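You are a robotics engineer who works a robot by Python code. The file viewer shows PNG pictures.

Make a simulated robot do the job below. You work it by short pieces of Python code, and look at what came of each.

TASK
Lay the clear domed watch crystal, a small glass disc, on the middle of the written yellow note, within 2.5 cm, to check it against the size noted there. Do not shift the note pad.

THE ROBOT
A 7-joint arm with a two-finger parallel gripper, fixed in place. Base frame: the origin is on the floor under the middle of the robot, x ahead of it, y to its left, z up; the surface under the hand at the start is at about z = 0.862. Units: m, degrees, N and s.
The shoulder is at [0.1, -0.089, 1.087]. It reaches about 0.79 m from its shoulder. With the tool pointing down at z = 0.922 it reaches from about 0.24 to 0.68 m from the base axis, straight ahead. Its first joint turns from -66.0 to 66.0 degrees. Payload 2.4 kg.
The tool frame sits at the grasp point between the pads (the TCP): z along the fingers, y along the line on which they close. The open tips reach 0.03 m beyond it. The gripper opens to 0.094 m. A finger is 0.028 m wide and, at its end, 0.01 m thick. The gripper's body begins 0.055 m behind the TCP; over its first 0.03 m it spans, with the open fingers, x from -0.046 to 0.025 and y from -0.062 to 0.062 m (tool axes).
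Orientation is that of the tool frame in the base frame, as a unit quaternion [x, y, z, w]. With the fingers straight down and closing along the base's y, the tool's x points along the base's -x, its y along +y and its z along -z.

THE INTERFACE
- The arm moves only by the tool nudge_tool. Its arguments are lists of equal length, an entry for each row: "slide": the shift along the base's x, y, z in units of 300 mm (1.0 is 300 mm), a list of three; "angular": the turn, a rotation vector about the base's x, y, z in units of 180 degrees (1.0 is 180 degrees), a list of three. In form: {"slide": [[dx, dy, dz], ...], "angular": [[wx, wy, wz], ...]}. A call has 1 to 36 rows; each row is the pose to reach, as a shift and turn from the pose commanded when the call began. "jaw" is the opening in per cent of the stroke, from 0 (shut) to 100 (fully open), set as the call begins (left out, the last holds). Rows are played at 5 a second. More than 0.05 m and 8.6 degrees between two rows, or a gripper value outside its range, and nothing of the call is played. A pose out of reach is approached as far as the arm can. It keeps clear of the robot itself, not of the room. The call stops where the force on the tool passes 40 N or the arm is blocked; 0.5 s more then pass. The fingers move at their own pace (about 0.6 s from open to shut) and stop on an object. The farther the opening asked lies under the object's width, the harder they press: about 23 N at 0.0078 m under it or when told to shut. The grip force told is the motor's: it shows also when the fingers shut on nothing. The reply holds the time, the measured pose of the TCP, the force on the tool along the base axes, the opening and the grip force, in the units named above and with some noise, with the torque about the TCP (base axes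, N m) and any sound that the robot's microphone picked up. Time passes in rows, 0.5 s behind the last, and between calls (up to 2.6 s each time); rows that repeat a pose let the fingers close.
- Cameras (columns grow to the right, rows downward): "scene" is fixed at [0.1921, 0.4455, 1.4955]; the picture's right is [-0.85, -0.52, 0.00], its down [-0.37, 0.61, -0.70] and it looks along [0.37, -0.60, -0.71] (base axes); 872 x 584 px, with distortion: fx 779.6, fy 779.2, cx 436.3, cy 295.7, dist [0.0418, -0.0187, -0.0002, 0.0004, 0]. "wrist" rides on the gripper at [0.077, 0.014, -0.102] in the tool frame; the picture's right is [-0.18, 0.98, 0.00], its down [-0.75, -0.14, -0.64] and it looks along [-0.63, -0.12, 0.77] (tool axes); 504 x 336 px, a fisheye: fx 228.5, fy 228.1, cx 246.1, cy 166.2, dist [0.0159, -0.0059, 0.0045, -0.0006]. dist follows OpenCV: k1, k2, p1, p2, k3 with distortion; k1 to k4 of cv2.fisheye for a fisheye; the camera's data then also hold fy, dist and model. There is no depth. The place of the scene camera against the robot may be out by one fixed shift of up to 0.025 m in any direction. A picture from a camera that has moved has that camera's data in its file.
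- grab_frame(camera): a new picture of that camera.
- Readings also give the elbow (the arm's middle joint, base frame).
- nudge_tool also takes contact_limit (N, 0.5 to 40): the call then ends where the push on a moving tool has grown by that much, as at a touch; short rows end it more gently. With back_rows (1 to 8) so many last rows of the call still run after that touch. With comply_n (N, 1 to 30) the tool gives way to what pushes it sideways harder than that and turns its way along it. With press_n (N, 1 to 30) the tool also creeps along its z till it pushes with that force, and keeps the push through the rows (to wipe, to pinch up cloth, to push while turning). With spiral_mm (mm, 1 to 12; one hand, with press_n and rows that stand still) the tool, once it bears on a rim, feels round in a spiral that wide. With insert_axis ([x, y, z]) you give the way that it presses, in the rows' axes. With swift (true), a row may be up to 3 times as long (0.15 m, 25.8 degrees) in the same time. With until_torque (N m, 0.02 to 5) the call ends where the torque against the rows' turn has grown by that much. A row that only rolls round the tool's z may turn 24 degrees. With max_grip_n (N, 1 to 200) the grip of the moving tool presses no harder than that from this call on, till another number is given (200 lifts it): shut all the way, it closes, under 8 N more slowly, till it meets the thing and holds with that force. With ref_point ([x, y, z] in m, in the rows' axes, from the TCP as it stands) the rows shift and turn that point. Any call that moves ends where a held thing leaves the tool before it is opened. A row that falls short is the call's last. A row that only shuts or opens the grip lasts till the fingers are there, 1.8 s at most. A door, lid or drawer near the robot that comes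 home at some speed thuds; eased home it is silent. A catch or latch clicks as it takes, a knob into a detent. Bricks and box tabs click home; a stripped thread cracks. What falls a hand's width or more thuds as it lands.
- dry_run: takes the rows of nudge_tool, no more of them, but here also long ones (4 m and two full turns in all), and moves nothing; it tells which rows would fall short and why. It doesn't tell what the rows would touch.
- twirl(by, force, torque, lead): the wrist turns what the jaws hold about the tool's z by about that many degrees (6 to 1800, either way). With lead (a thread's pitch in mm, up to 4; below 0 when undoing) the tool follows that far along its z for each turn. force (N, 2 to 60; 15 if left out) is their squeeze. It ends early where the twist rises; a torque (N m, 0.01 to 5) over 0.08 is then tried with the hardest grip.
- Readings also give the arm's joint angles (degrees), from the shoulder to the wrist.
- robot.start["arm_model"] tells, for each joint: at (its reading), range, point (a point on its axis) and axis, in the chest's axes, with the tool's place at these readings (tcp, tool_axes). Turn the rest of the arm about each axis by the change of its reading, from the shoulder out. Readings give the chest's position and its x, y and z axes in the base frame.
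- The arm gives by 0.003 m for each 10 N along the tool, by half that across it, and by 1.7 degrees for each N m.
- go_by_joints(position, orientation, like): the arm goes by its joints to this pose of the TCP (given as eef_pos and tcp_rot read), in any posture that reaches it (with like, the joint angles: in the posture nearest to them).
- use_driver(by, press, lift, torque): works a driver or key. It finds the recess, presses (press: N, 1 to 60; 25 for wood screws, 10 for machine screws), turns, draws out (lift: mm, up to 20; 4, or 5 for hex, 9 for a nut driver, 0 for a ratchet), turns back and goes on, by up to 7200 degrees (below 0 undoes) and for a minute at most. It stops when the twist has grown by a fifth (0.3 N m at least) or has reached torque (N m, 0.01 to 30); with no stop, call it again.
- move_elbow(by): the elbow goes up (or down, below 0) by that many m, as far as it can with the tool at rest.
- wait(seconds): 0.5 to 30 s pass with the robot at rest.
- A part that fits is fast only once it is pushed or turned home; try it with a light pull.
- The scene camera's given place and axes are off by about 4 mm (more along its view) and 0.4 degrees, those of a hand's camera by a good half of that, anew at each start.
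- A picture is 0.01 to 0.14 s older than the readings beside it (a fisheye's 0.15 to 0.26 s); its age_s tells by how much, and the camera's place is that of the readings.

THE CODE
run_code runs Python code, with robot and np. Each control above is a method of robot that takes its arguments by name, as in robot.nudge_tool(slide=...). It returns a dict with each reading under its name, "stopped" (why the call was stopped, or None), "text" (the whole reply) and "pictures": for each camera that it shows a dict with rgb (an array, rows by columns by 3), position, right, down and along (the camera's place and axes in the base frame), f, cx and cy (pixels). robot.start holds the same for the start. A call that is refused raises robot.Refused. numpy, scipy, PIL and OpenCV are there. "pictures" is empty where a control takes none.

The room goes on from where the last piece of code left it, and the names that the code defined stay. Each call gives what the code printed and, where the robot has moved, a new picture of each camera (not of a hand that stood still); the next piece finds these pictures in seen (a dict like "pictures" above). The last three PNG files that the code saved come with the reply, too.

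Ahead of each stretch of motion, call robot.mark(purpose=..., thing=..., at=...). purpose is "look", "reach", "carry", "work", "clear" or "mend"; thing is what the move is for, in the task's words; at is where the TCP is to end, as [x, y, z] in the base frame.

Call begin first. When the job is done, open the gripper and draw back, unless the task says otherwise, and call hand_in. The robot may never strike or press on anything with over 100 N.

Request:
begin()

```text
The code runs in /workdir/runs/start0.
t: 0.0
eef_pos: [0.4052, -0.1564, 1.1386]
tcp_rot: [0.0, 1.0, -0.001, 0.0]
force: [-0.8, 0.1, -1.0]
wrist_torque: [-0.03, -0.03, 0.0]
gripper_width: 0.0942
grasp_force: 0.1
joint angles: [41.6, -29.1, 5.1, 105.7, 0.0, 69.2, -12.4]
elbow: [0.1521, -0.0995, 1.4094]
chest position: [-0.0002, 0.0004, 1.1197]
chest axes: [[1.0, -0.0002, 0.0], [0.0002, 1.0, 0.0], [0.0, 0.0, 1.0]]
at 0 s; pictures: scene, wrist
```

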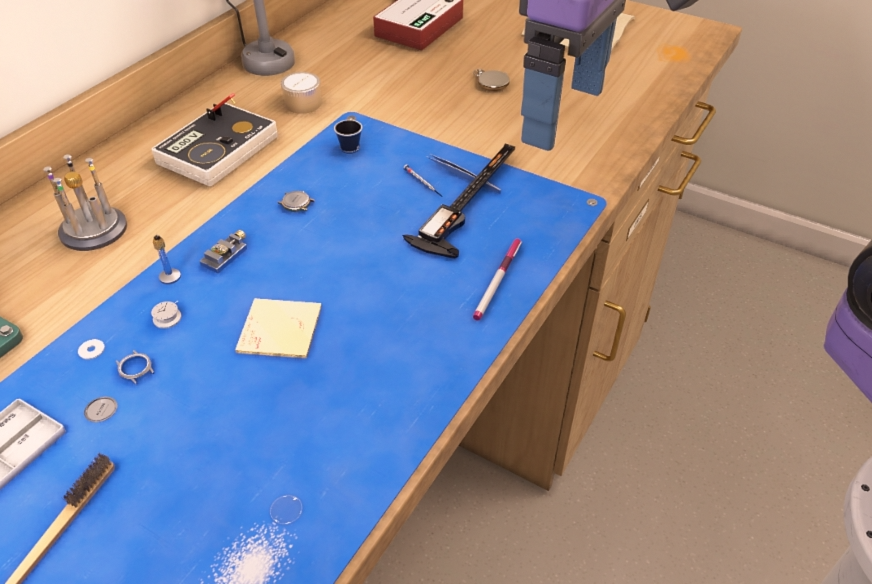

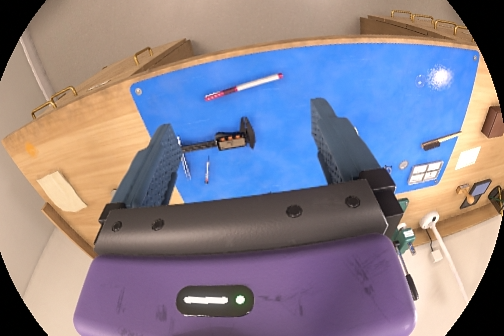

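```python
import cv2
from PIL import Image
print(robot.start.keys())
print(robot.start['text'])
print(robot.start['arm_model'])
for k,p in robot.start['pictures'].items():
    print(k,{a:b for a,b in p.items() if a!='rgb'})
def crop(p,x0,y0,x1,y1,s,name):
    im = p['rgb'] if isinstance(p,dict) else p
    Image.fromarray(np.ascontiguousarray(im[y0:y1,x0:x1])).resize((int((x1-x0)*s),int((y1-y0)*s)),Image.BICUBIC).save(name)
S=robot.start['pictures']['scene']
crop(S,246,470,326,550,10,'a.png')
crop(S,220,280,340,370,8,'b.png')
crop(S,0,220,330,584,3,'c.png')
```

```text
dict_keys(['stopped', 'text', 't', 'eef_pos', 'tcp_rot', 'force', 'wrist_torque', 'gripper_width', 'grasp_force', 'joint angles', 'elbow', 'chest position', 'chest axes', 'pictures', 'arm_model'])
t: 0.0
eef_pos: [0.4052, -0.1564, 1.1386]
tcp_rot: [0.0, 1.0, -0.001, 0.0]
force: [-0.8, 0.1, -1.0]
wrist_torque: [-0.03, -0.03, 0.0]
gripper_width: 0.0942
grasp_force: 0.1
joint angles: [41.6, -29.1, 5.1, 105.7, 0.0, 69.2, -12.4]
elbow: [0.1521, -0.0995, 1.4094]
chest position: [-0.0002, 0.0004, 1.1197]
chest axes: [[1.0, -0.0002, 0.0], [0.0002, 1.0, 0.0], [0.0, 0.0, 1.0]]
{'at': [41.56, -29.15, 5.15, 105.7, 0.0, 69.17, -12.39], 'range': [[-64.0, 64.0], [-129.0, 129.0], [-84.0, 118.0], [2.0, 147.0], [-164.0, 164.0], [-115.0, 115.0], [-172.0, 172.0]], 'point': [[0.0, 0.0, -0.113], [0.1003, -0.0889, -0.033], [0.1003, -0.0889, 0.0], [0.1516, -0.1002, 0.2876], [0.2393, -0.1195, 0.2818], [0.4061, -0.1562, 0.2168], [0.4061, -0.1562, 0.1538]], 'axis': [[0.0, 0.0, -1.0], [0.0, 0.0, -1.0], [0.2149, 0.9766, 0.0], [0.2149, 0.9766, 0.0], [0.9127, -0.2008, -0.3558], [0.2149, 0.9766, -0.0001], [-0.0002, 0.0, -1.0]], 'slides': [False, False, False, False, False, False, False], 'tcp': [0.4061, -0.1562, 0.0188], 'tool_axes': [[-1.0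, 0.0004, 0.0002], [0.0004, 1.0, 0.0], [-0.0002, 0.0, -1.0]]}
scene {'position': array([0.1921, 0.4455, 1.4955]), 'right': array([-0.8536, -0.5209,  0.    ]), 'down': array([-0.3699,  0.6061, -0.7041]), 'along': array([ 0.3668, -0.601 , -0.7101]), 'f': 779.6, 'cx': 436.3, 'cy': 295.7, 'fy': 779.2, 'dist': array([ 0.0418, -0.0187, -0.0002,  0.0004,  0.    ]), 'model': 'radial', 'age_s': 0.092}
wrist {'position': array([ 0.3298, -0.1417,  1.2405]), 'right': array([0.1849, 0.9828, 0.001 ]), 'down': array([ 0.7537, -0.1425,  0.6416]), 'along': array([ 0.6307, -0.1179, -0.767 ]), 'f': 228.5, 'cx': 246.1, 'cy': 166.2, 'fy': 228.1, 'dist': array([ 0.0159, -0.0059,  0.0045, -0.0006]), 'model': 'fisheye', 'age_s': 0.17}
at 0 s; pictures: a.png, b.png, c.png
```

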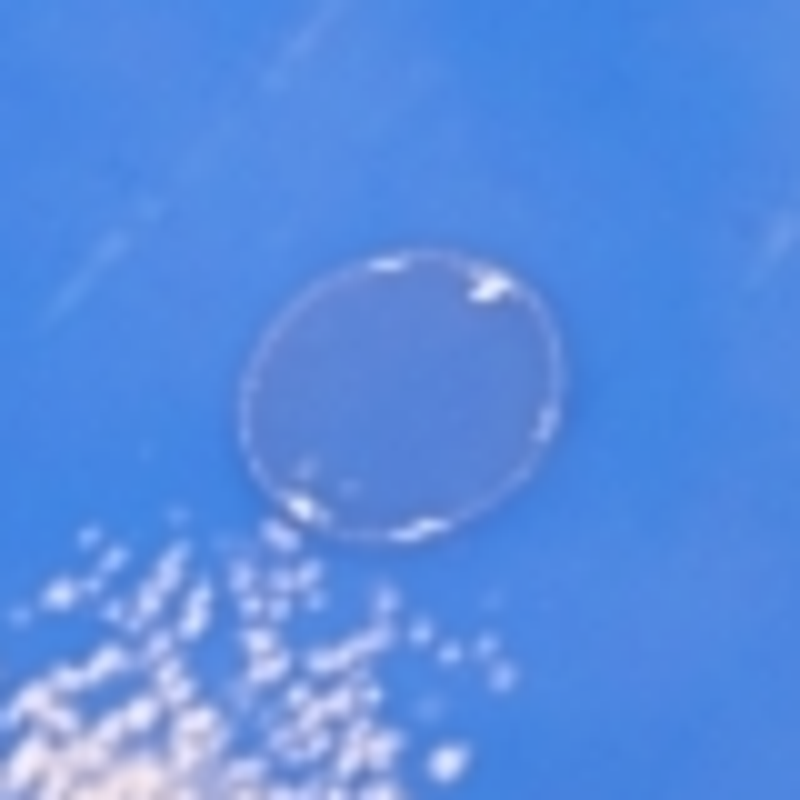

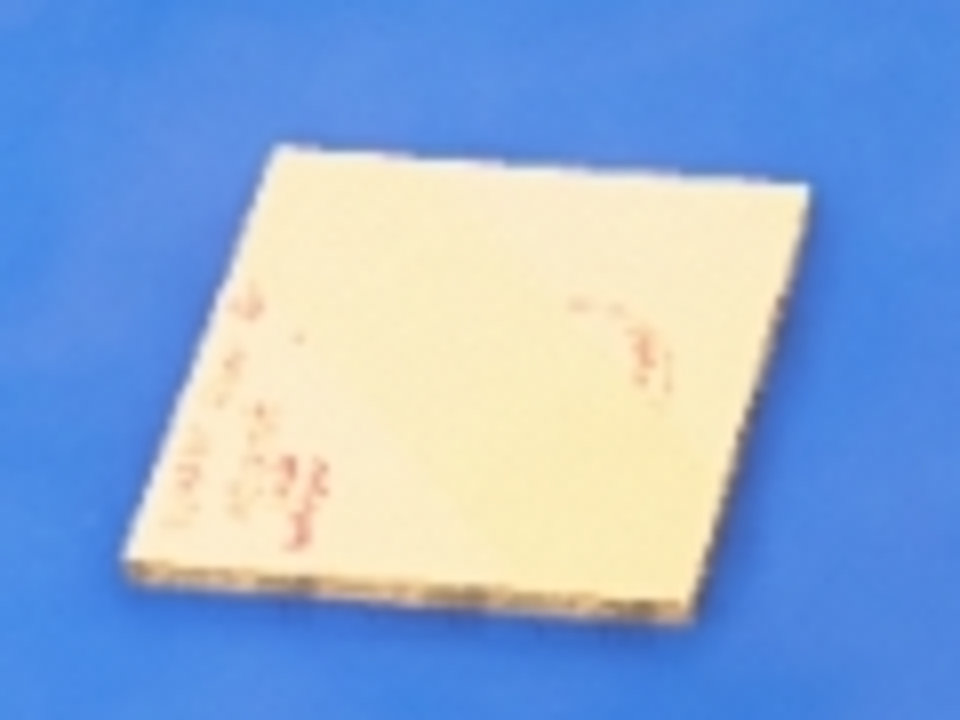

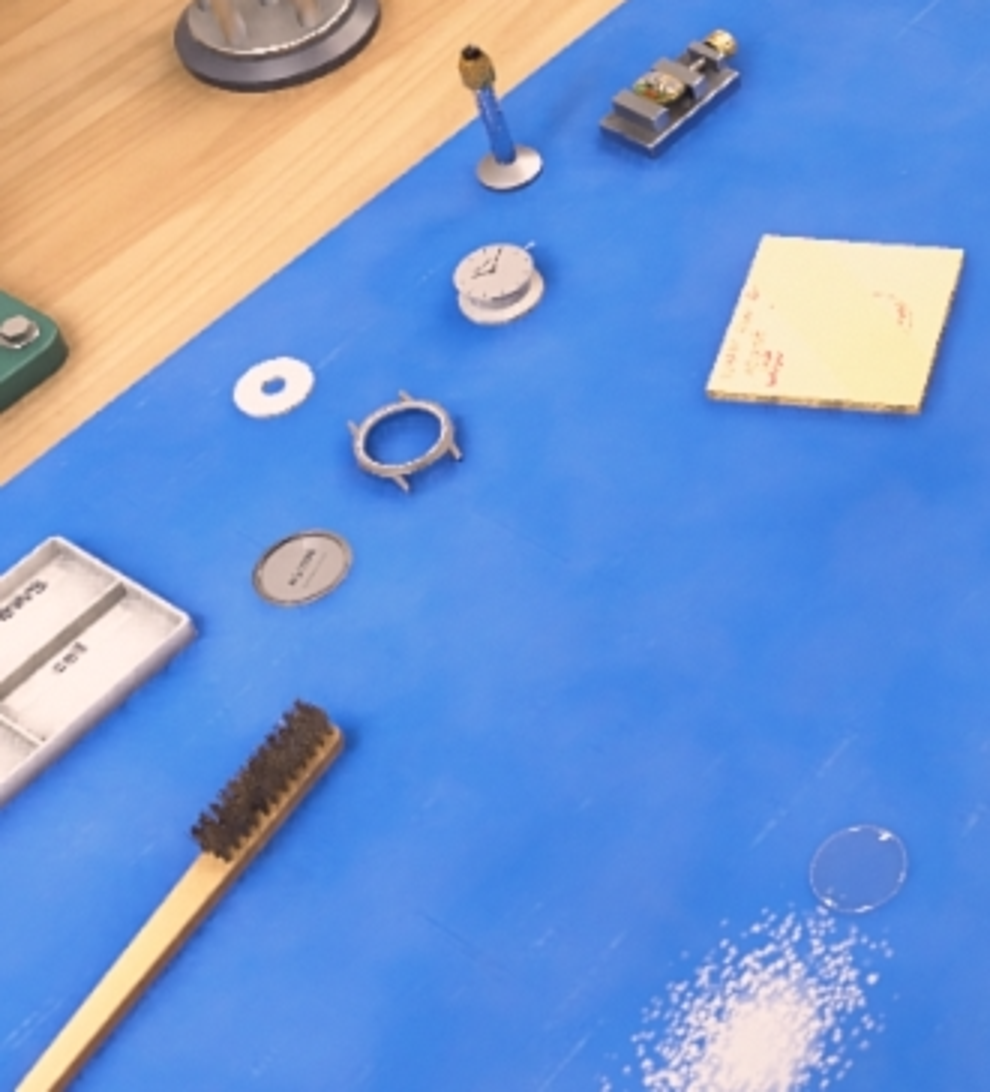

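```python
from scipy.spatial.transform import Rotation as R
def ray(p,uv):
    uv=np.array(uv,float).reshape(-1,1,2)
    K=np.array([[p['f'],0,p['cx']],[0,p['fy'],p['cy']],[0,0,1]])
    if p['model']=='fisheye':
        n=cv2.fisheye.undistortPoints(uv,K,np.array(p['dist'],float))
    else:
        n=cv2.undistortPoints(uv,K,np.array(p['dist'],float))
    n=n.reshape(-1,2)
    d=n[:,:1]*p['right']+n[:,1:]*p['down']+p['along']
    return d/np.linalg.norm(d,axis=1,keepdims=True)
def onz(p,uv,z,sh=np.zeros(3)):
    d=ray(p,uv);o=p['position']+sh
    return o+d*((z-o[2])/d[:,2:3])
def proj(p,P,sh=np.zeros(3)):
    P=np.array(P,float).reshape(-1,3)-p['position']-sh
    c=np.stack([P@p['right'],P@p['down'],P@p['along']],1)
    K=np.array([[p['f'],0,p['cx']],[0,p['fy'],p['cy']],[0,0,1]])
    if p['model']=='fisheye':
        return cv2.fisheye.projectPoints(c.reshape(-1,1,3),np.zeros(3),np.zeros(3),K,np.array(p['dist'],float))[0].reshape(-1,2)
    return cv2.projectPoints(c,np.zeros(3),np.zeros(3),K,np.array(p['dist'],float))[0].reshape(-1,2)
np.set_printoptions(precision=4,suppress=True)
def uncrop(pts,x0,y0,s): return np.array(pts,float)/s+[x0-0.5,y0-0.5]
rim=uncrop([(243,410),(285,312),(420,252),(525,285),(560,370),(520,475),(385,540),(280,502)],246,470,10)
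P=onz(S,rim,0.864);print(P,P.mean(0),np.linalg.norm(P-P.mean(0),axis=1))
pad=uncrop([(277,146),(810,186),(692,600),(122,558)],220,280,8)
Q=onz(S,pad,0.867);print(Q,Q.mean(0),np.linalg.norm(Q-np.roll(Q,1,0),axis=1))
def avg(cam,n=6):
    L=[]
    for i in range(n):
        r=robot.grab_frame(camera=cam)
        L.append(r['pictures'][cam])
    p=dict(L[-1]); p['rgb']=np.clip(np.mean([l['rgb'] for l in L],0)+.5,0,255).astype(np.uint8)
    for k in ['position','right','down','along']: p[k]=np.mean([l[k] for l in L],0)
    return p
W=robot.start['pictures']['wrist']
crop(W,330,30,504,220,6,'a.png')
crop(W,110,50,300,210,6,'b.png')
crop(S,390,130,620,330,5,'c.png')
print(proj(W,P.mean(0)))
```

```text
[[0.5044 0.2191 0.864 ]
 [0.5076 0.2096 0.864 ]
 [0.501  0.1986 0.864 ]
 [0.4908 0.1963 0.864 ]
 [0.4828 0.2014 0.864 ]
 [0.4793 0.2113 0.864 ]
 [0.4855 0.2224 0.864 ]
 [0.4958 0.2243 0.864 ]] [0.4934 0.2104 0.864 ] [0.0141 0.0142 0.014  0.0143 0.014  0.0141 0.0144 0.0142]
[[ 0.6908  0.0236  0.867 ]
 [ 0.6218 -0.0092  0.867 ]
 [ 0.5886  0.0598  0.867 ]
 [ 0.6575  0.0932  0.867 ]] [0.6397 0.0418 0.867 ] [0.0771 0.0764 0.0766 0.0766]
[[428.5068  84.6131]]
at 0 s; pictures: a.png, b.png, c.png
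```

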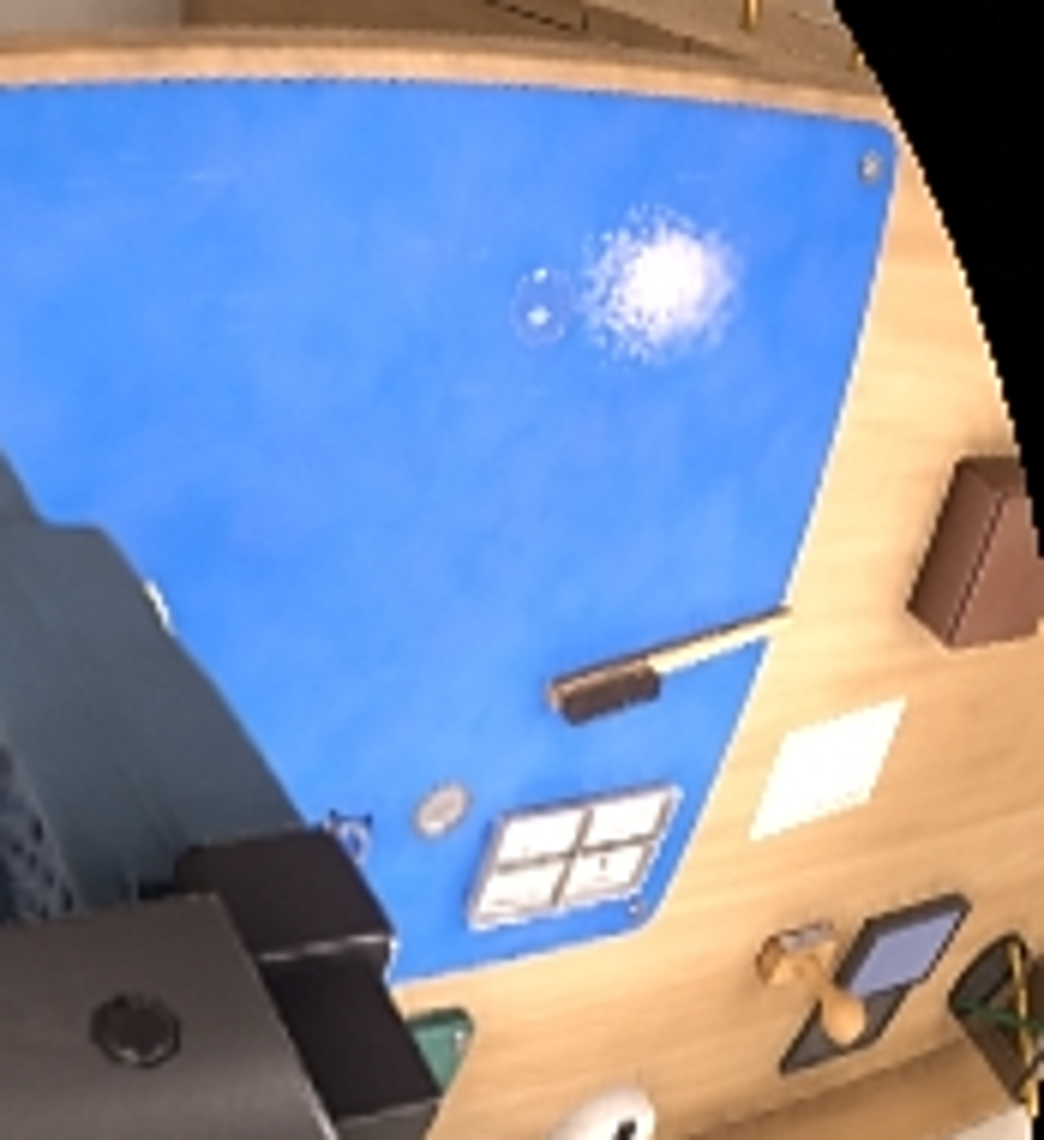

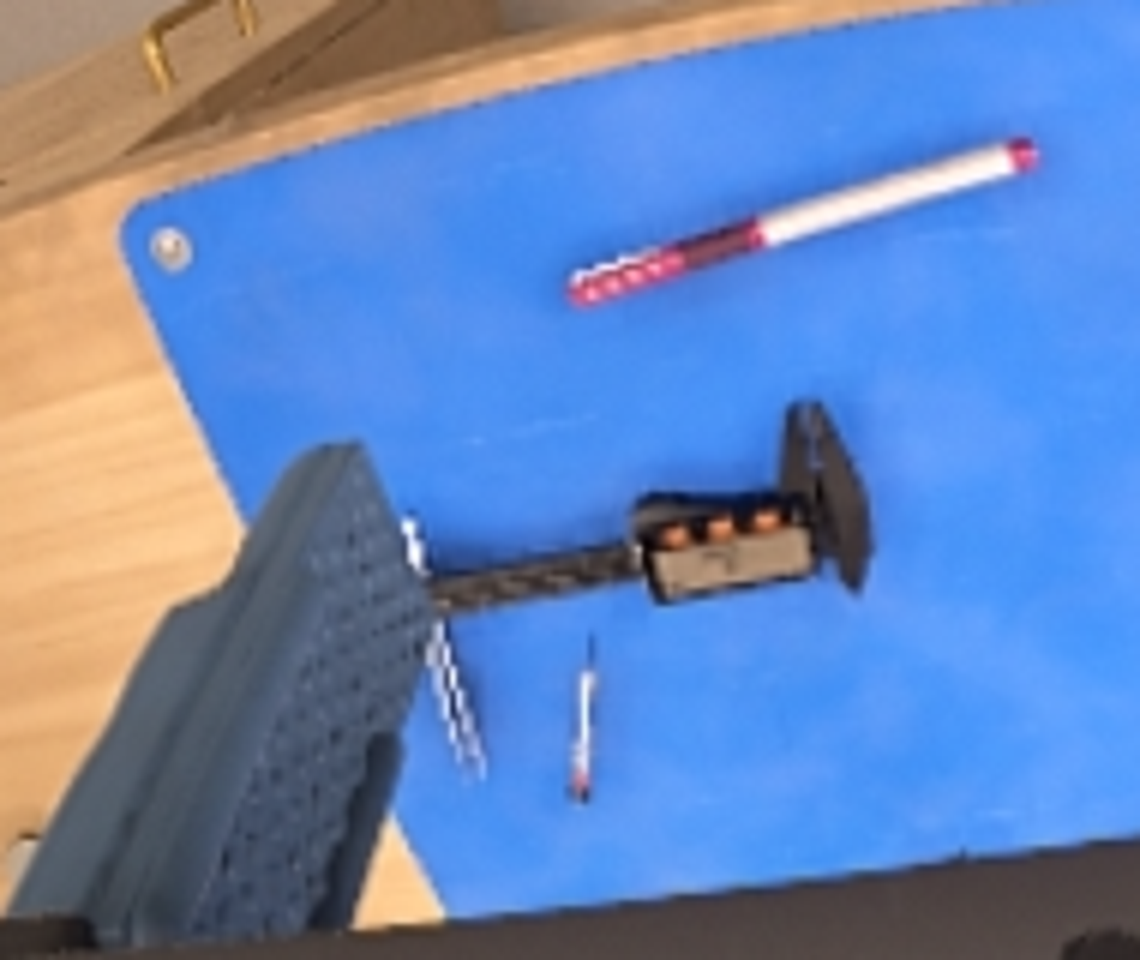

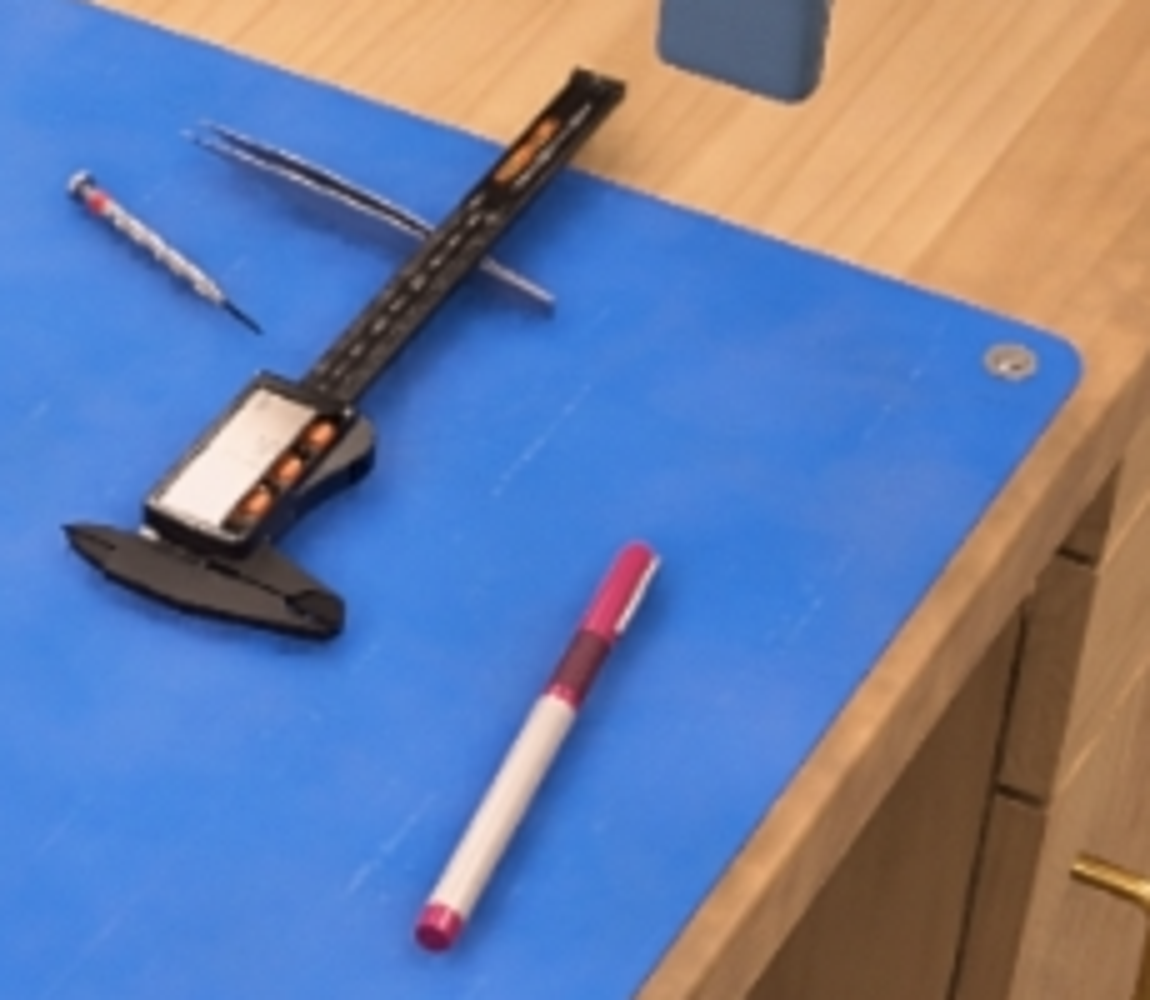

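```python
sp=np.vstack([uncrop([(1010,361),(565,697),(262,332),(97,203),(445,915)],390,130,5),uncrop([(402,396)],246,470,10),uncrop([(302,568)],0,220,3)])
wp=np.vstack([uncrop([(171,248),(762,233),(592,635),(580,778),(1008,157)],110,50,6),uncrop([(541,306),(441,809)],330,30,6)])
zs=[0.864,0.867,0.863,0.866,0.867,0.864,0.864]
for a,b,z in zip(sp,wp,zs):
    A=onz(S,a,z)[0];B=onz(W,b,z)[0];print(A,B,B-A)
from scipy.optimize import least_squares
def res(x): return np.concatenate([(proj(W,onz(S,a,z,x[:3]))[0]-b) for a,b,z in zip(sp,wp,zs)])
r=least_squares(res,np.zeros(3));print(r.x,r.fun)
SH=r.x
P=onz(S,rim,0.864,SH);print(P.mean(0),np.linalg.norm(P-P.mean(0),axis=1))
Q=onz(S,pad,0.867,SH);print(Q,Q.mean(0),np.linalg.norm(Q-np.roll(Q,1,0),axis=1))
print(onz(W,uncrop([(790,730),(905,697),(860,815),(750,838)],330,30,6),0.861))
tcp=np.array(robot.start['eef_pos'])
tips=[tcp+[dx,dy,-0.03] for dy in (0.057,-0.047) for dx in (-.014,.014)]
print(proj(S,tips),proj(S,tips,SH))
crop(S,490,0,650,170,6,'a.png')
S0=avg('scene',8)
crop(S0,261,485,311,535,18,'b.png')
```

```text
[ 0.4363 -0.3395  0.864 ] [ 0.4247 -0.3614  0.864 ] [-0.0116 -0.0219  0.    ]
[ 0.4735 -0.1648  0.867 ] [ 0.4632 -0.1831  0.867 ] [-0.0103 -0.0183  0.    ]
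[ 0.6084 -0.2506  0.863 ] [ 0.5963 -0.2721  0.863 ] [-0.012  -0.0216 -0.    ]
[ 0.6735 -0.2721  0.866 ] [ 0.6587 -0.2954  0.866 ] [-0.0148 -0.0233  0.    ]
[ 0.463  -0.0884  0.867 ] [ 0.4525 -0.111   0.867 ] [-0.0106 -0.0226  0.    ]
[0.4932 0.2107 0.864 ] [0.4838 0.183  0.864 ] [-0.0094 -0.0277  0.    ]
[0.7203 0.2194 0.864 ] [0.7069 0.1906 0.864 ] [-0.0134 -0.0287  0.    ]
[-0.0072 -0.0296 -0.0078] [ 1.1121  0.3836 -2.2006  0.1865  0.1915 -0.1494  1.2527  0.3833 -0.2356
  0.0244  0.4779 -0.7223  0.6299 -0.1883]
[0.4825 0.1837 0.864 ] [0.0139 0.014  0.0139 0.0142 0.0138 0.0139 0.0142 0.014 ]
[[ 0.6774 -0.0008  0.867 ]
 [ 0.6093 -0.0332  0.867 ]
 [ 0.5764  0.035   0.867 ]
 [ 0.6445  0.0679  0.867 ]] [0.6269 0.0172 0.867 ] [0.0762 0.0754 0.0757 0.0756]
[[0.7011 0.4172 0.861 ]
 [0.6939 0.5132 0.861 ]
 [0.7747 0.5224 0.861 ]
 [0.7717 0.4234 0.861 ]]
[[568.1883 143.5121]
 [538.9229 134.0305]
 [614.8335  89.1791]
 [587.2879  81.2511]] [[546.5182 150.4661]
 [516.7045 140.5734]
 [596.3121  94.0225]
 [568.274   85.7915]]
at 0 s; pictures: a.png, b.png
```

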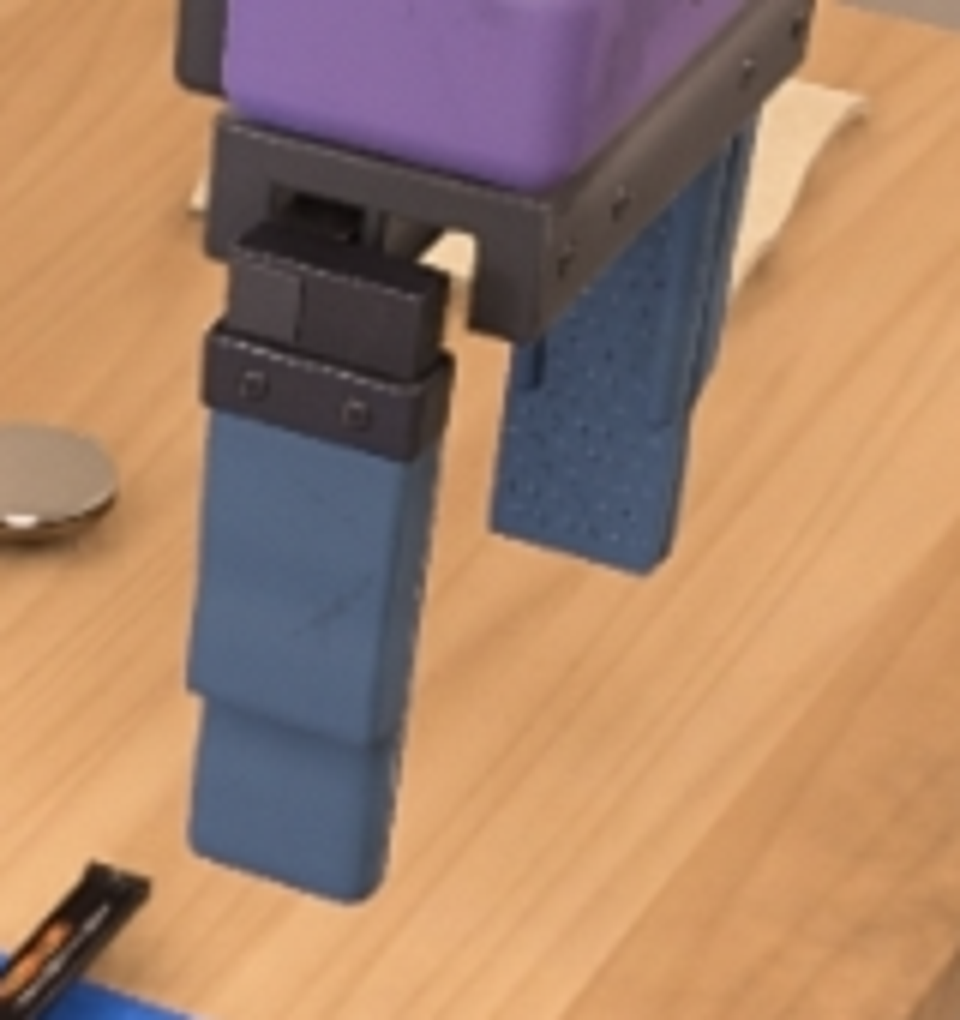

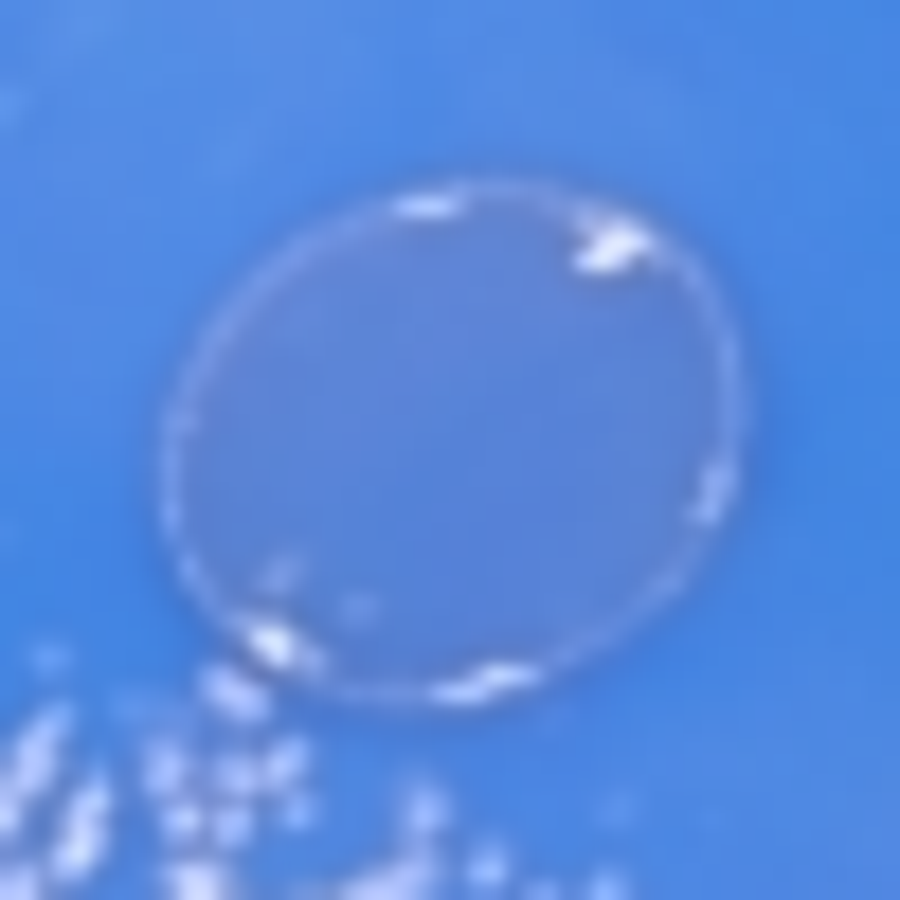

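```python
def top(p,c,half,z,sh=np.zeros(3),n=900):
    # up = +x, left = +y
    g=(np.arange(n)+.5)/n*2*half-half
    X=c[0]-g[:,None]+0*g[None,:];Y=c[1]-g[None,:]+0*g[:,None]
    uv=proj(p,np.stack([X.ravel(),Y.ravel(),np.full(n*n,z)],1),sh).reshape(n,n,2).astype(np.float32)
    return cv2.remap(np.ascontiguousarray(p['rgb']),uv[...,0],uv[...,1],cv2.INTER_CUBIC)
def t2p(P,c,half,n=900):
    P=np.array(P).reshape(-1,len(P[0]) if np.ndim(P)>1 else len(P))
    return np.stack([(c[1]-P[:,1]+half)/(2*half)*n,(c[0]-P[:,0]+half)/(2*half)*n],1)
C=np.array([0.4825,0.1837])
im=top(S0,C,0.09,0.863,SH)
for yaw,col in ((60,(255,0,0)),(75,(0,255,0))):
    Rz=R.from_euler('z',yaw,degrees=True).as_matrix()[:2,:2]
    for s in (1,-1):
        q=np.array([[-.014,s*.0145],[.014,s*.0145],[.014,s*.032],[-.014,s*.032]])@Rz.T+C
        cv2.polylines(im,[t2p(q,C,0.09).astype(np.int32)],True,col,1)
Image.fromarray(im).save('a.png')
p0=np.array(robot.start['eef_pos'])
for yaw in (60,75):
    pts=[[0.483,0.185,0.95],[0.483,0.185,0.892],[0.483,0.185,0.93],[0.627,0.018,0.93],[0.627,0.018,0.897],[0.58,-0.03,1.05]]
    r=robot.dry_run(slide=[((np.array(q)-p0)/0.3).tolist() for q in pts],angular=[[0,0,yaw/180]]*len(pts))
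    print(r['text'])
```

```text
every row is in reach
every row is in reach
at 0 s; pictures: scene, wrist, a.png
```

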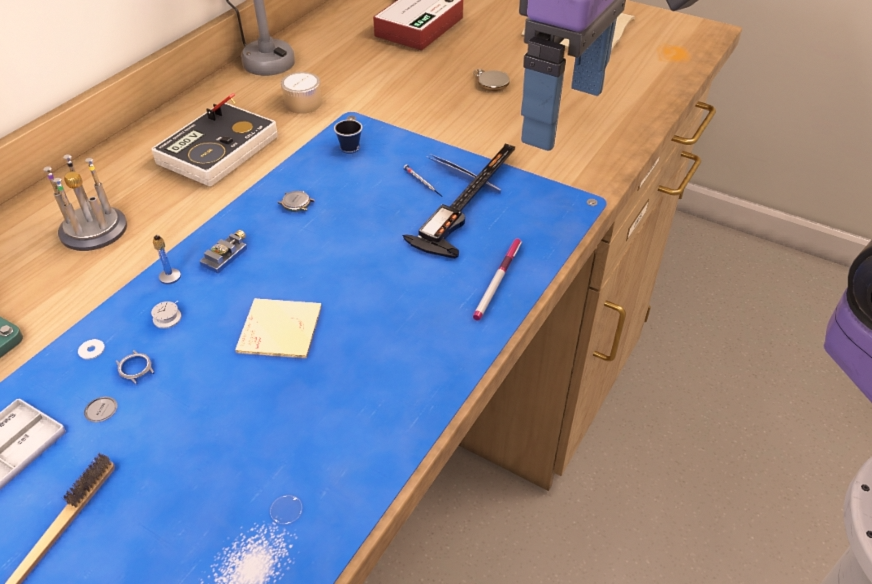

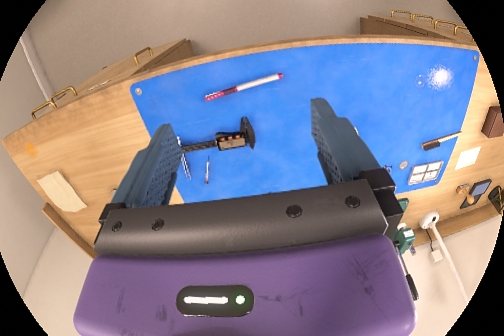

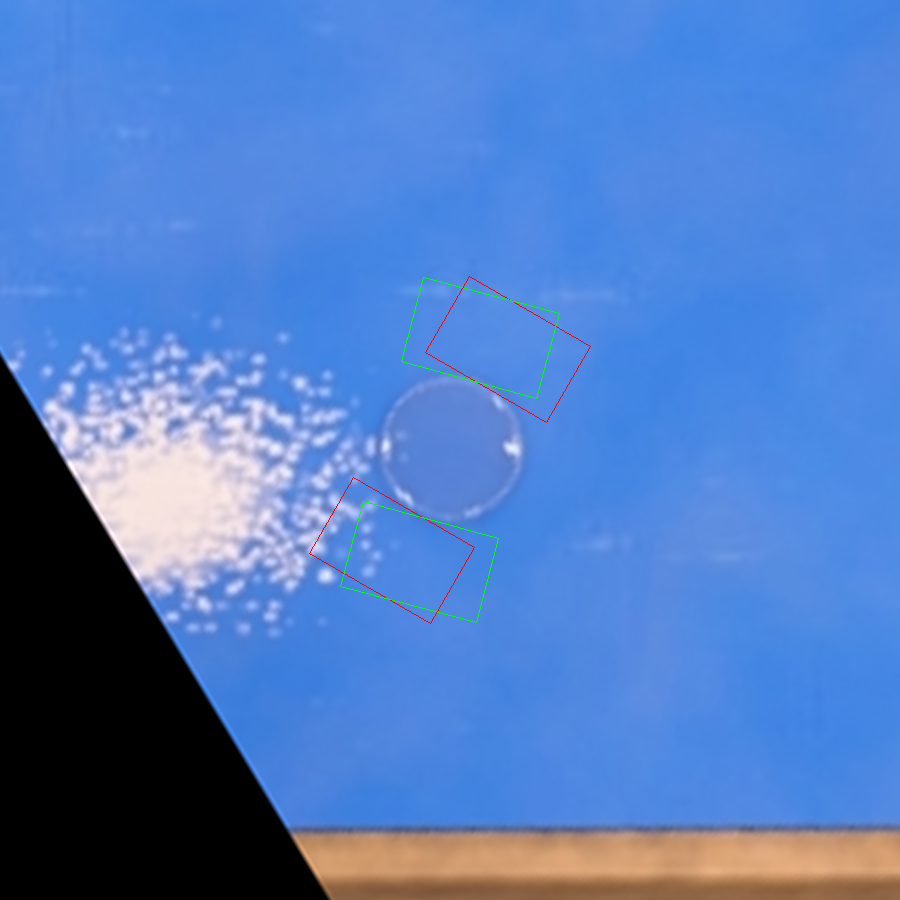

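```python
yaw=90
r=robot.dry_run(slide=[((np.array(q)-p0)/0.3).tolist() for q in pts],angular=[[0,0,yaw/180]]*len(pts));print(r['text'])
assert 'every row is in reach' in r['text']
cmd=p0.copy()
def ease(n):
    t=np.arange(1,n+1)/n
    return t*t*(3-2*t)
def play(path,rots=None,**kw):
    global cmd
    path=np.array(path,float)
    if rots is None: rots=np.zeros((len(path),3))
    r=robot.nudge_tool(slide=((path-cmd)/0.3).tolist(),angular=(np.array(rots)/180).tolist(),**kw)
    cmd=path[-1].copy()
    print(r['text'])
    return r
goal=np.array([0.483,0.185,0.925])
s=ease(18)[:,None]
mid=np.array([0.475,0.16,1.03])
path=(1-s)**2*p0+2*s*(1-s)*mid+s*s*goal
print(np.linalg.norm(np.diff(np.vstack([p0,path]),axis=0),axis=1).max())
robot.mark(purpose='reach',thing='watch crystal',at=[0.483,0.185,0.893])
r1=play(path,s*np.array([0,0,yaw]),jaw=45)
```

```text
every row is in reach
0.03975210008005859
t: 3.9
eef_pos: [0.4845, 0.1862, 0.925]
tcp_rot: [0.708, -0.706, 0.0, 0.0]
force: [0.8, 0.0, 0.3]
wrist_torque: [0.02, -0.04, 0.03]
gripper_width: 0.0426
grasp_force: 0.0
joint angles: [13.8, -45.4, 44.0, 95.7, -0.1, 40.3, -58.5]
elbow: [0.3187, 0.0834, 1.3109]
joints allow a turn about the tool's z of: [240.0, -110.0]
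chest position: [-0.0002, 0.0004, 1.1197]
chest axes: [[1.0, 0.0, 0.0], [0.0, 1.0, 0.0], [0.0, 0.0, 1.0]]
at 4 s; pictures: scene, wrist
```

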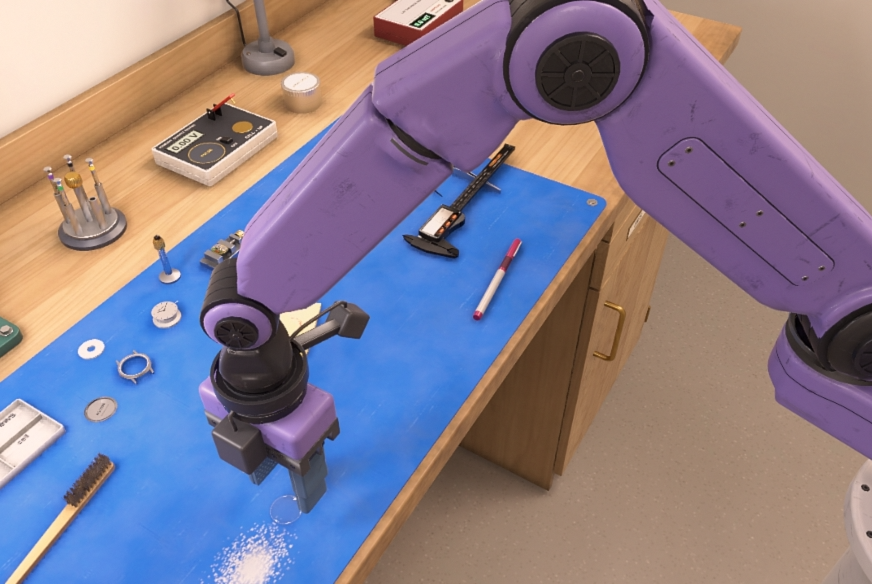

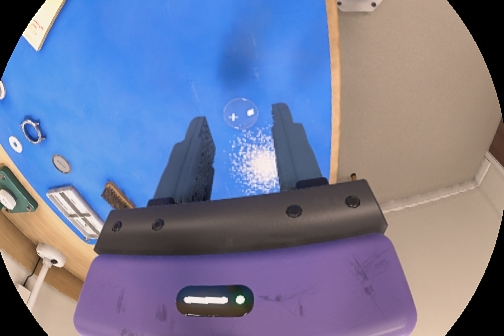

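```python
W1=avg('wrist',6);S1=avg('scene',4)
print({a:b for a,b in W1.items() if a!='rgb'})
print(robot.grab_frame(camera='wrist')['text'])
crop(W1,180,80,300,160,10,'a.png')
crop(S1,240,450,340,540,10,'b.png')
crop(W1,0,0,140,250,5,'c.png')
```

```text
{'position': array([0.4704, 0.1082, 1.0275]), 'right': array([-0.9834,  0.1811, -0.0012]), 'down': array([0.138 , 0.7541, 0.6421]), 'along': array([ 0.1172,  0.6313, -0.7666]), 'f': 228.5, 'cx': 246.1, 'cy': 166.2, 'fy': 228.1, 'dist': array([ 0.0159, -0.0059,  0.0045, -0.0006]), 'model': 'fisheye', 'age_s': 0.182}
taken
at 4 s; pictures: a.png, b.png, c.png
```

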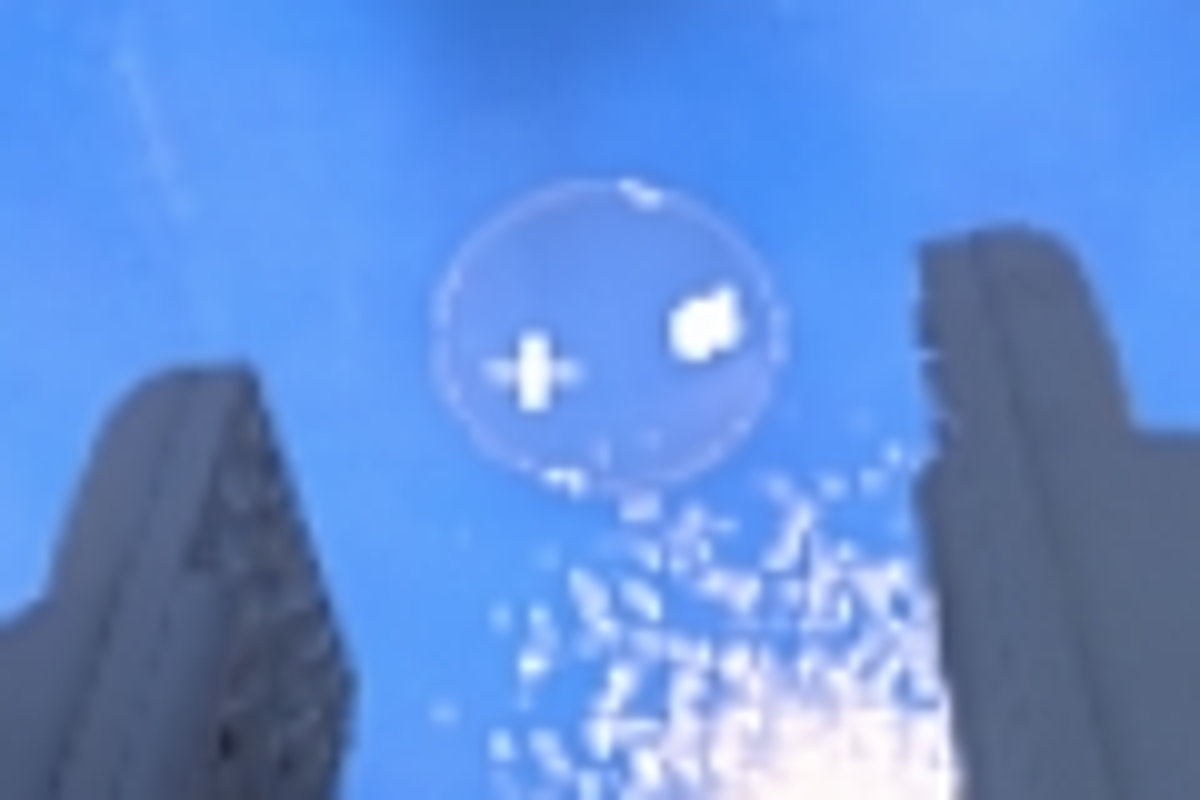

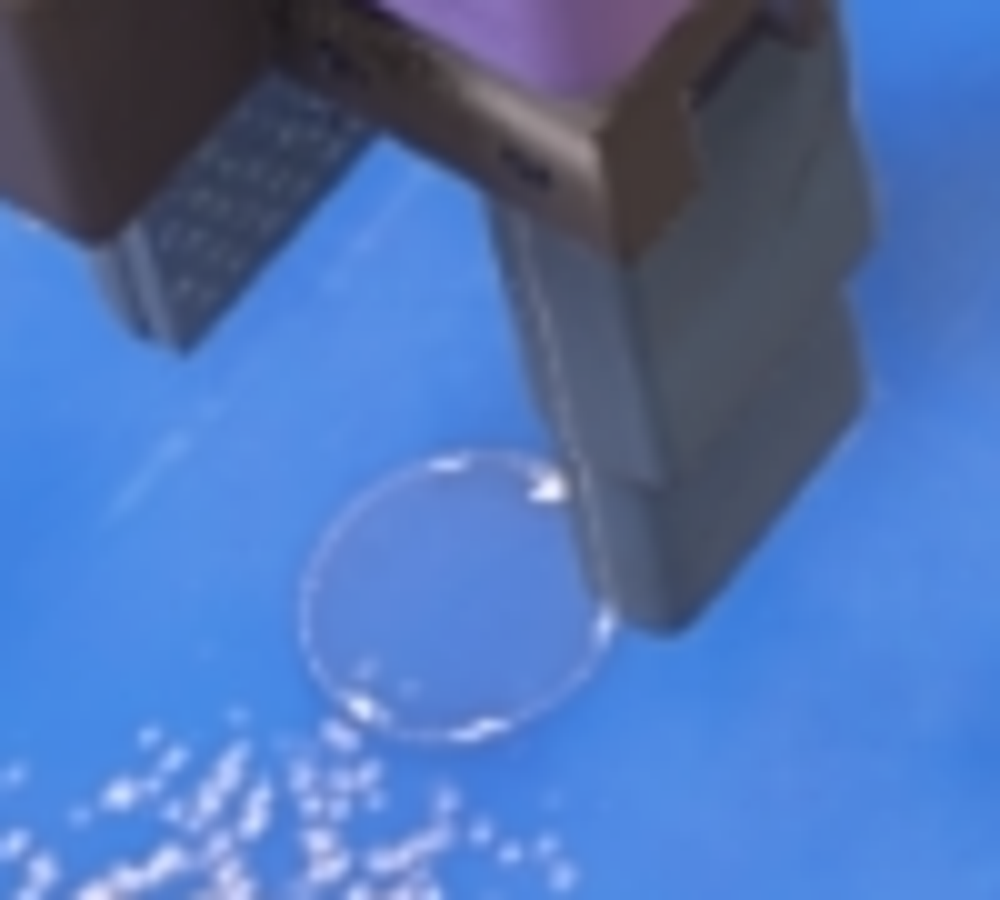

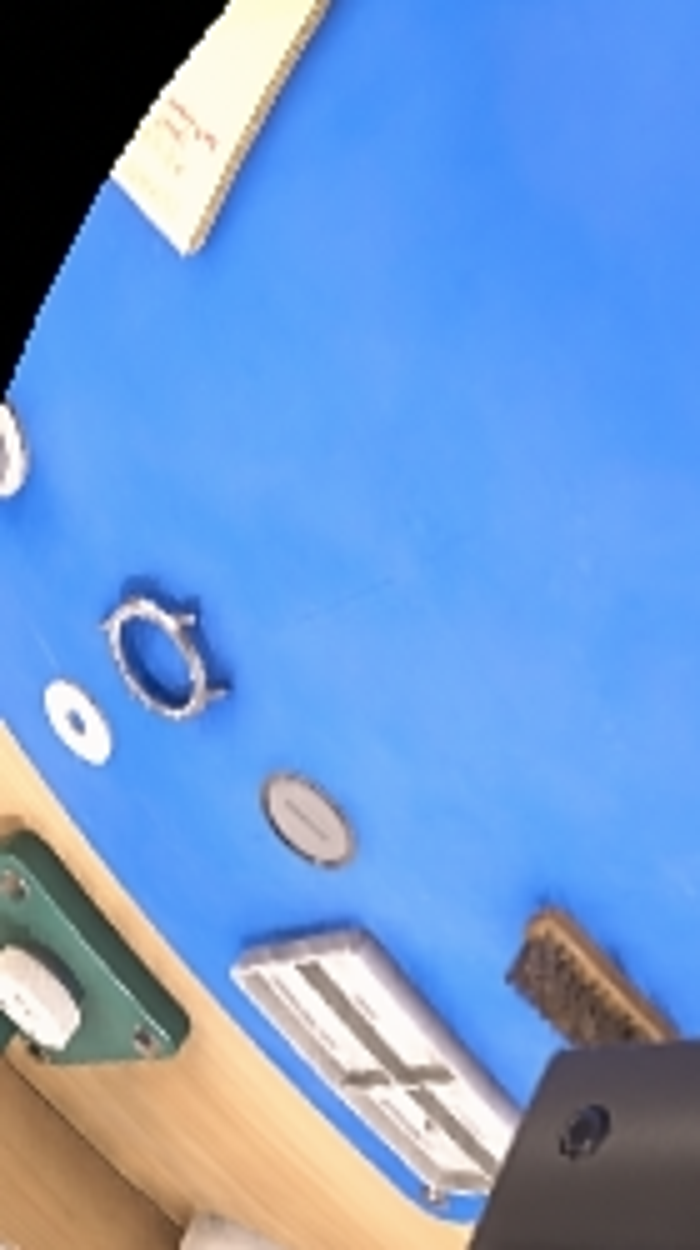

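```python
def circ(P):
    A=np.c_[2*P[:,:2],np.ones(len(P))];b=(P[:,:2]**2).sum(1)
    x=np.linalg.lstsq(A,b,rcond=None)[0];return x[:2],2*np.sqrt(x[2]+x[0]**2+x[1]**2)
rim1=uncrop([(438,335),(490,225),(600,183),(725,225),(782,330),(742,425),(620,488),(490,445)],180,80,10)
for z in (0.858,0.862,0.864,0.868): print(z,circ(onz(W1,rim1,z)),onz(W,wp[5],z))
print('tips',onz(W1,uncrop([(250,365),(918,243)],180,80,10),0.895))
# refit the scene camera
sp2=np.vstack([uncrop([(402,396)],246,470,10),uncrop([(302,568),(273,386),(403,437)],0,220,3),pad[3]])
wp2=np.vstack([uncrop([(610,335)],180,80,10),uncrop([(307,820),(78,722),(155,658),(184,254)],0,0,5)])
dz=[0.001,0.002,0.001,0.006,0.004]
for a,b,z in zip(sp2,wp2,dz):
    A=onz(S,a,z+.862,SH)[0];B=onz(W1,b,z+.862)[0];print(A,B,B-A)
print(onz(S1,uncrop([(185,355)],240,450,10),0.895,SH))
```

```text
0.858 (array([0.4907, 0.1912]), np.float64(0.02821745286925433)) [[0.4863 0.1882 0.858 ]]
0.862 (array([0.4903, 0.1893]), np.float64(0.027551554276492404)) [[0.4847 0.1847 0.862 ]]
0.864 (array([0.49  , 0.1883]), np.float64(0.02721860498008082)) [[0.4838 0.183  0.864 ]]
0.868 (array([0.4895, 0.1863]), np.float64(0.026552706387314853)) [[0.4822 0.1795 0.868 ]]
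tips [[0.5096 0.1703 0.895 ]
 [0.4658 0.1697 0.895 ]]
[0.4828 0.1836 0.863 ] [0.4899 0.1883 0.863 ] [0.0072 0.0047 0.    ]
[0.7066 0.1926 0.864 ] [0.7097 0.1994 0.864 ] [0.0031 0.0068 0.    ]
[0.7773 0.1428 0.863 ] [0.781  0.1533 0.863 ] [0.0037 0.0105 0.    ]
[0.717  0.1381 0.868 ] [0.7213 0.1462 0.868 ] [0.0043 0.0081 0.    ]
[0.6453 0.0674 0.866 ] [0.6524 0.077  0.866 ] [0.0071 0.0097 0.    ]
[[0.5025 0.1899 0.895 ]]
at 4 s; pictures: none, as the robot has not moved
```

```python
G=np.array([0.4848,0.1895])
a=cmd.copy()
path=[[*(a[:2]+(G-a[:2])*f),z] for f,z in zip([.2,.5,.8,1,1,1,1],[0.922,0.9175,0.913,0.9085,0.904,0.901,0.899])]
path+=[[*G,z] for z in np.arange(0.898,0.8875,-0.0008)]
robot.mark(purpose='reach',thing='watch crystal',at=[0.486,0.190,0.893])
r2=play(path,contact_limit=3)
W2=avg('wrist',4);S2=avg('scene',4)
crop(W2,180,70,300,150,10,'a.png')
crop(S2,240,460,340,550,10,'b.png')
print(W2['position'])
```

```text
t: 8.1
eef_pos: [0.4875, 0.1895, 0.8929]
tcp_rot: [0.708, -0.706, 0.0, 0.0]
force: [0.5, -0.3, 0.5]
wrist_torque: [0.02, -0.02, 0.01]
gripper_width: 0.0426
grasp_force: 0.1
joint angles: [13.1, -44.9, 49.1, 94.5, 0.0, 36.4, -58.2]
elbow: [0.3311, 0.0945, 1.2933]
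joints allow a turn about the tool's z of: [240.0, -110.0]
chest position: [-0.0002, 0.0004, 1.1197]
chest axes: [[1.0, 0.0, 0.0], [0.0, 1.0, 0.0], [0.0, 0.0, 1.0]]
stopped in row 19: the force on the tool changed by as much as was asked; the commanded pose now lies on the row's line, as far along as the tool got
[0.4728 0.1132 0.9932]
at 8 s; pictures: scene, wrist, a.png, b.png
```

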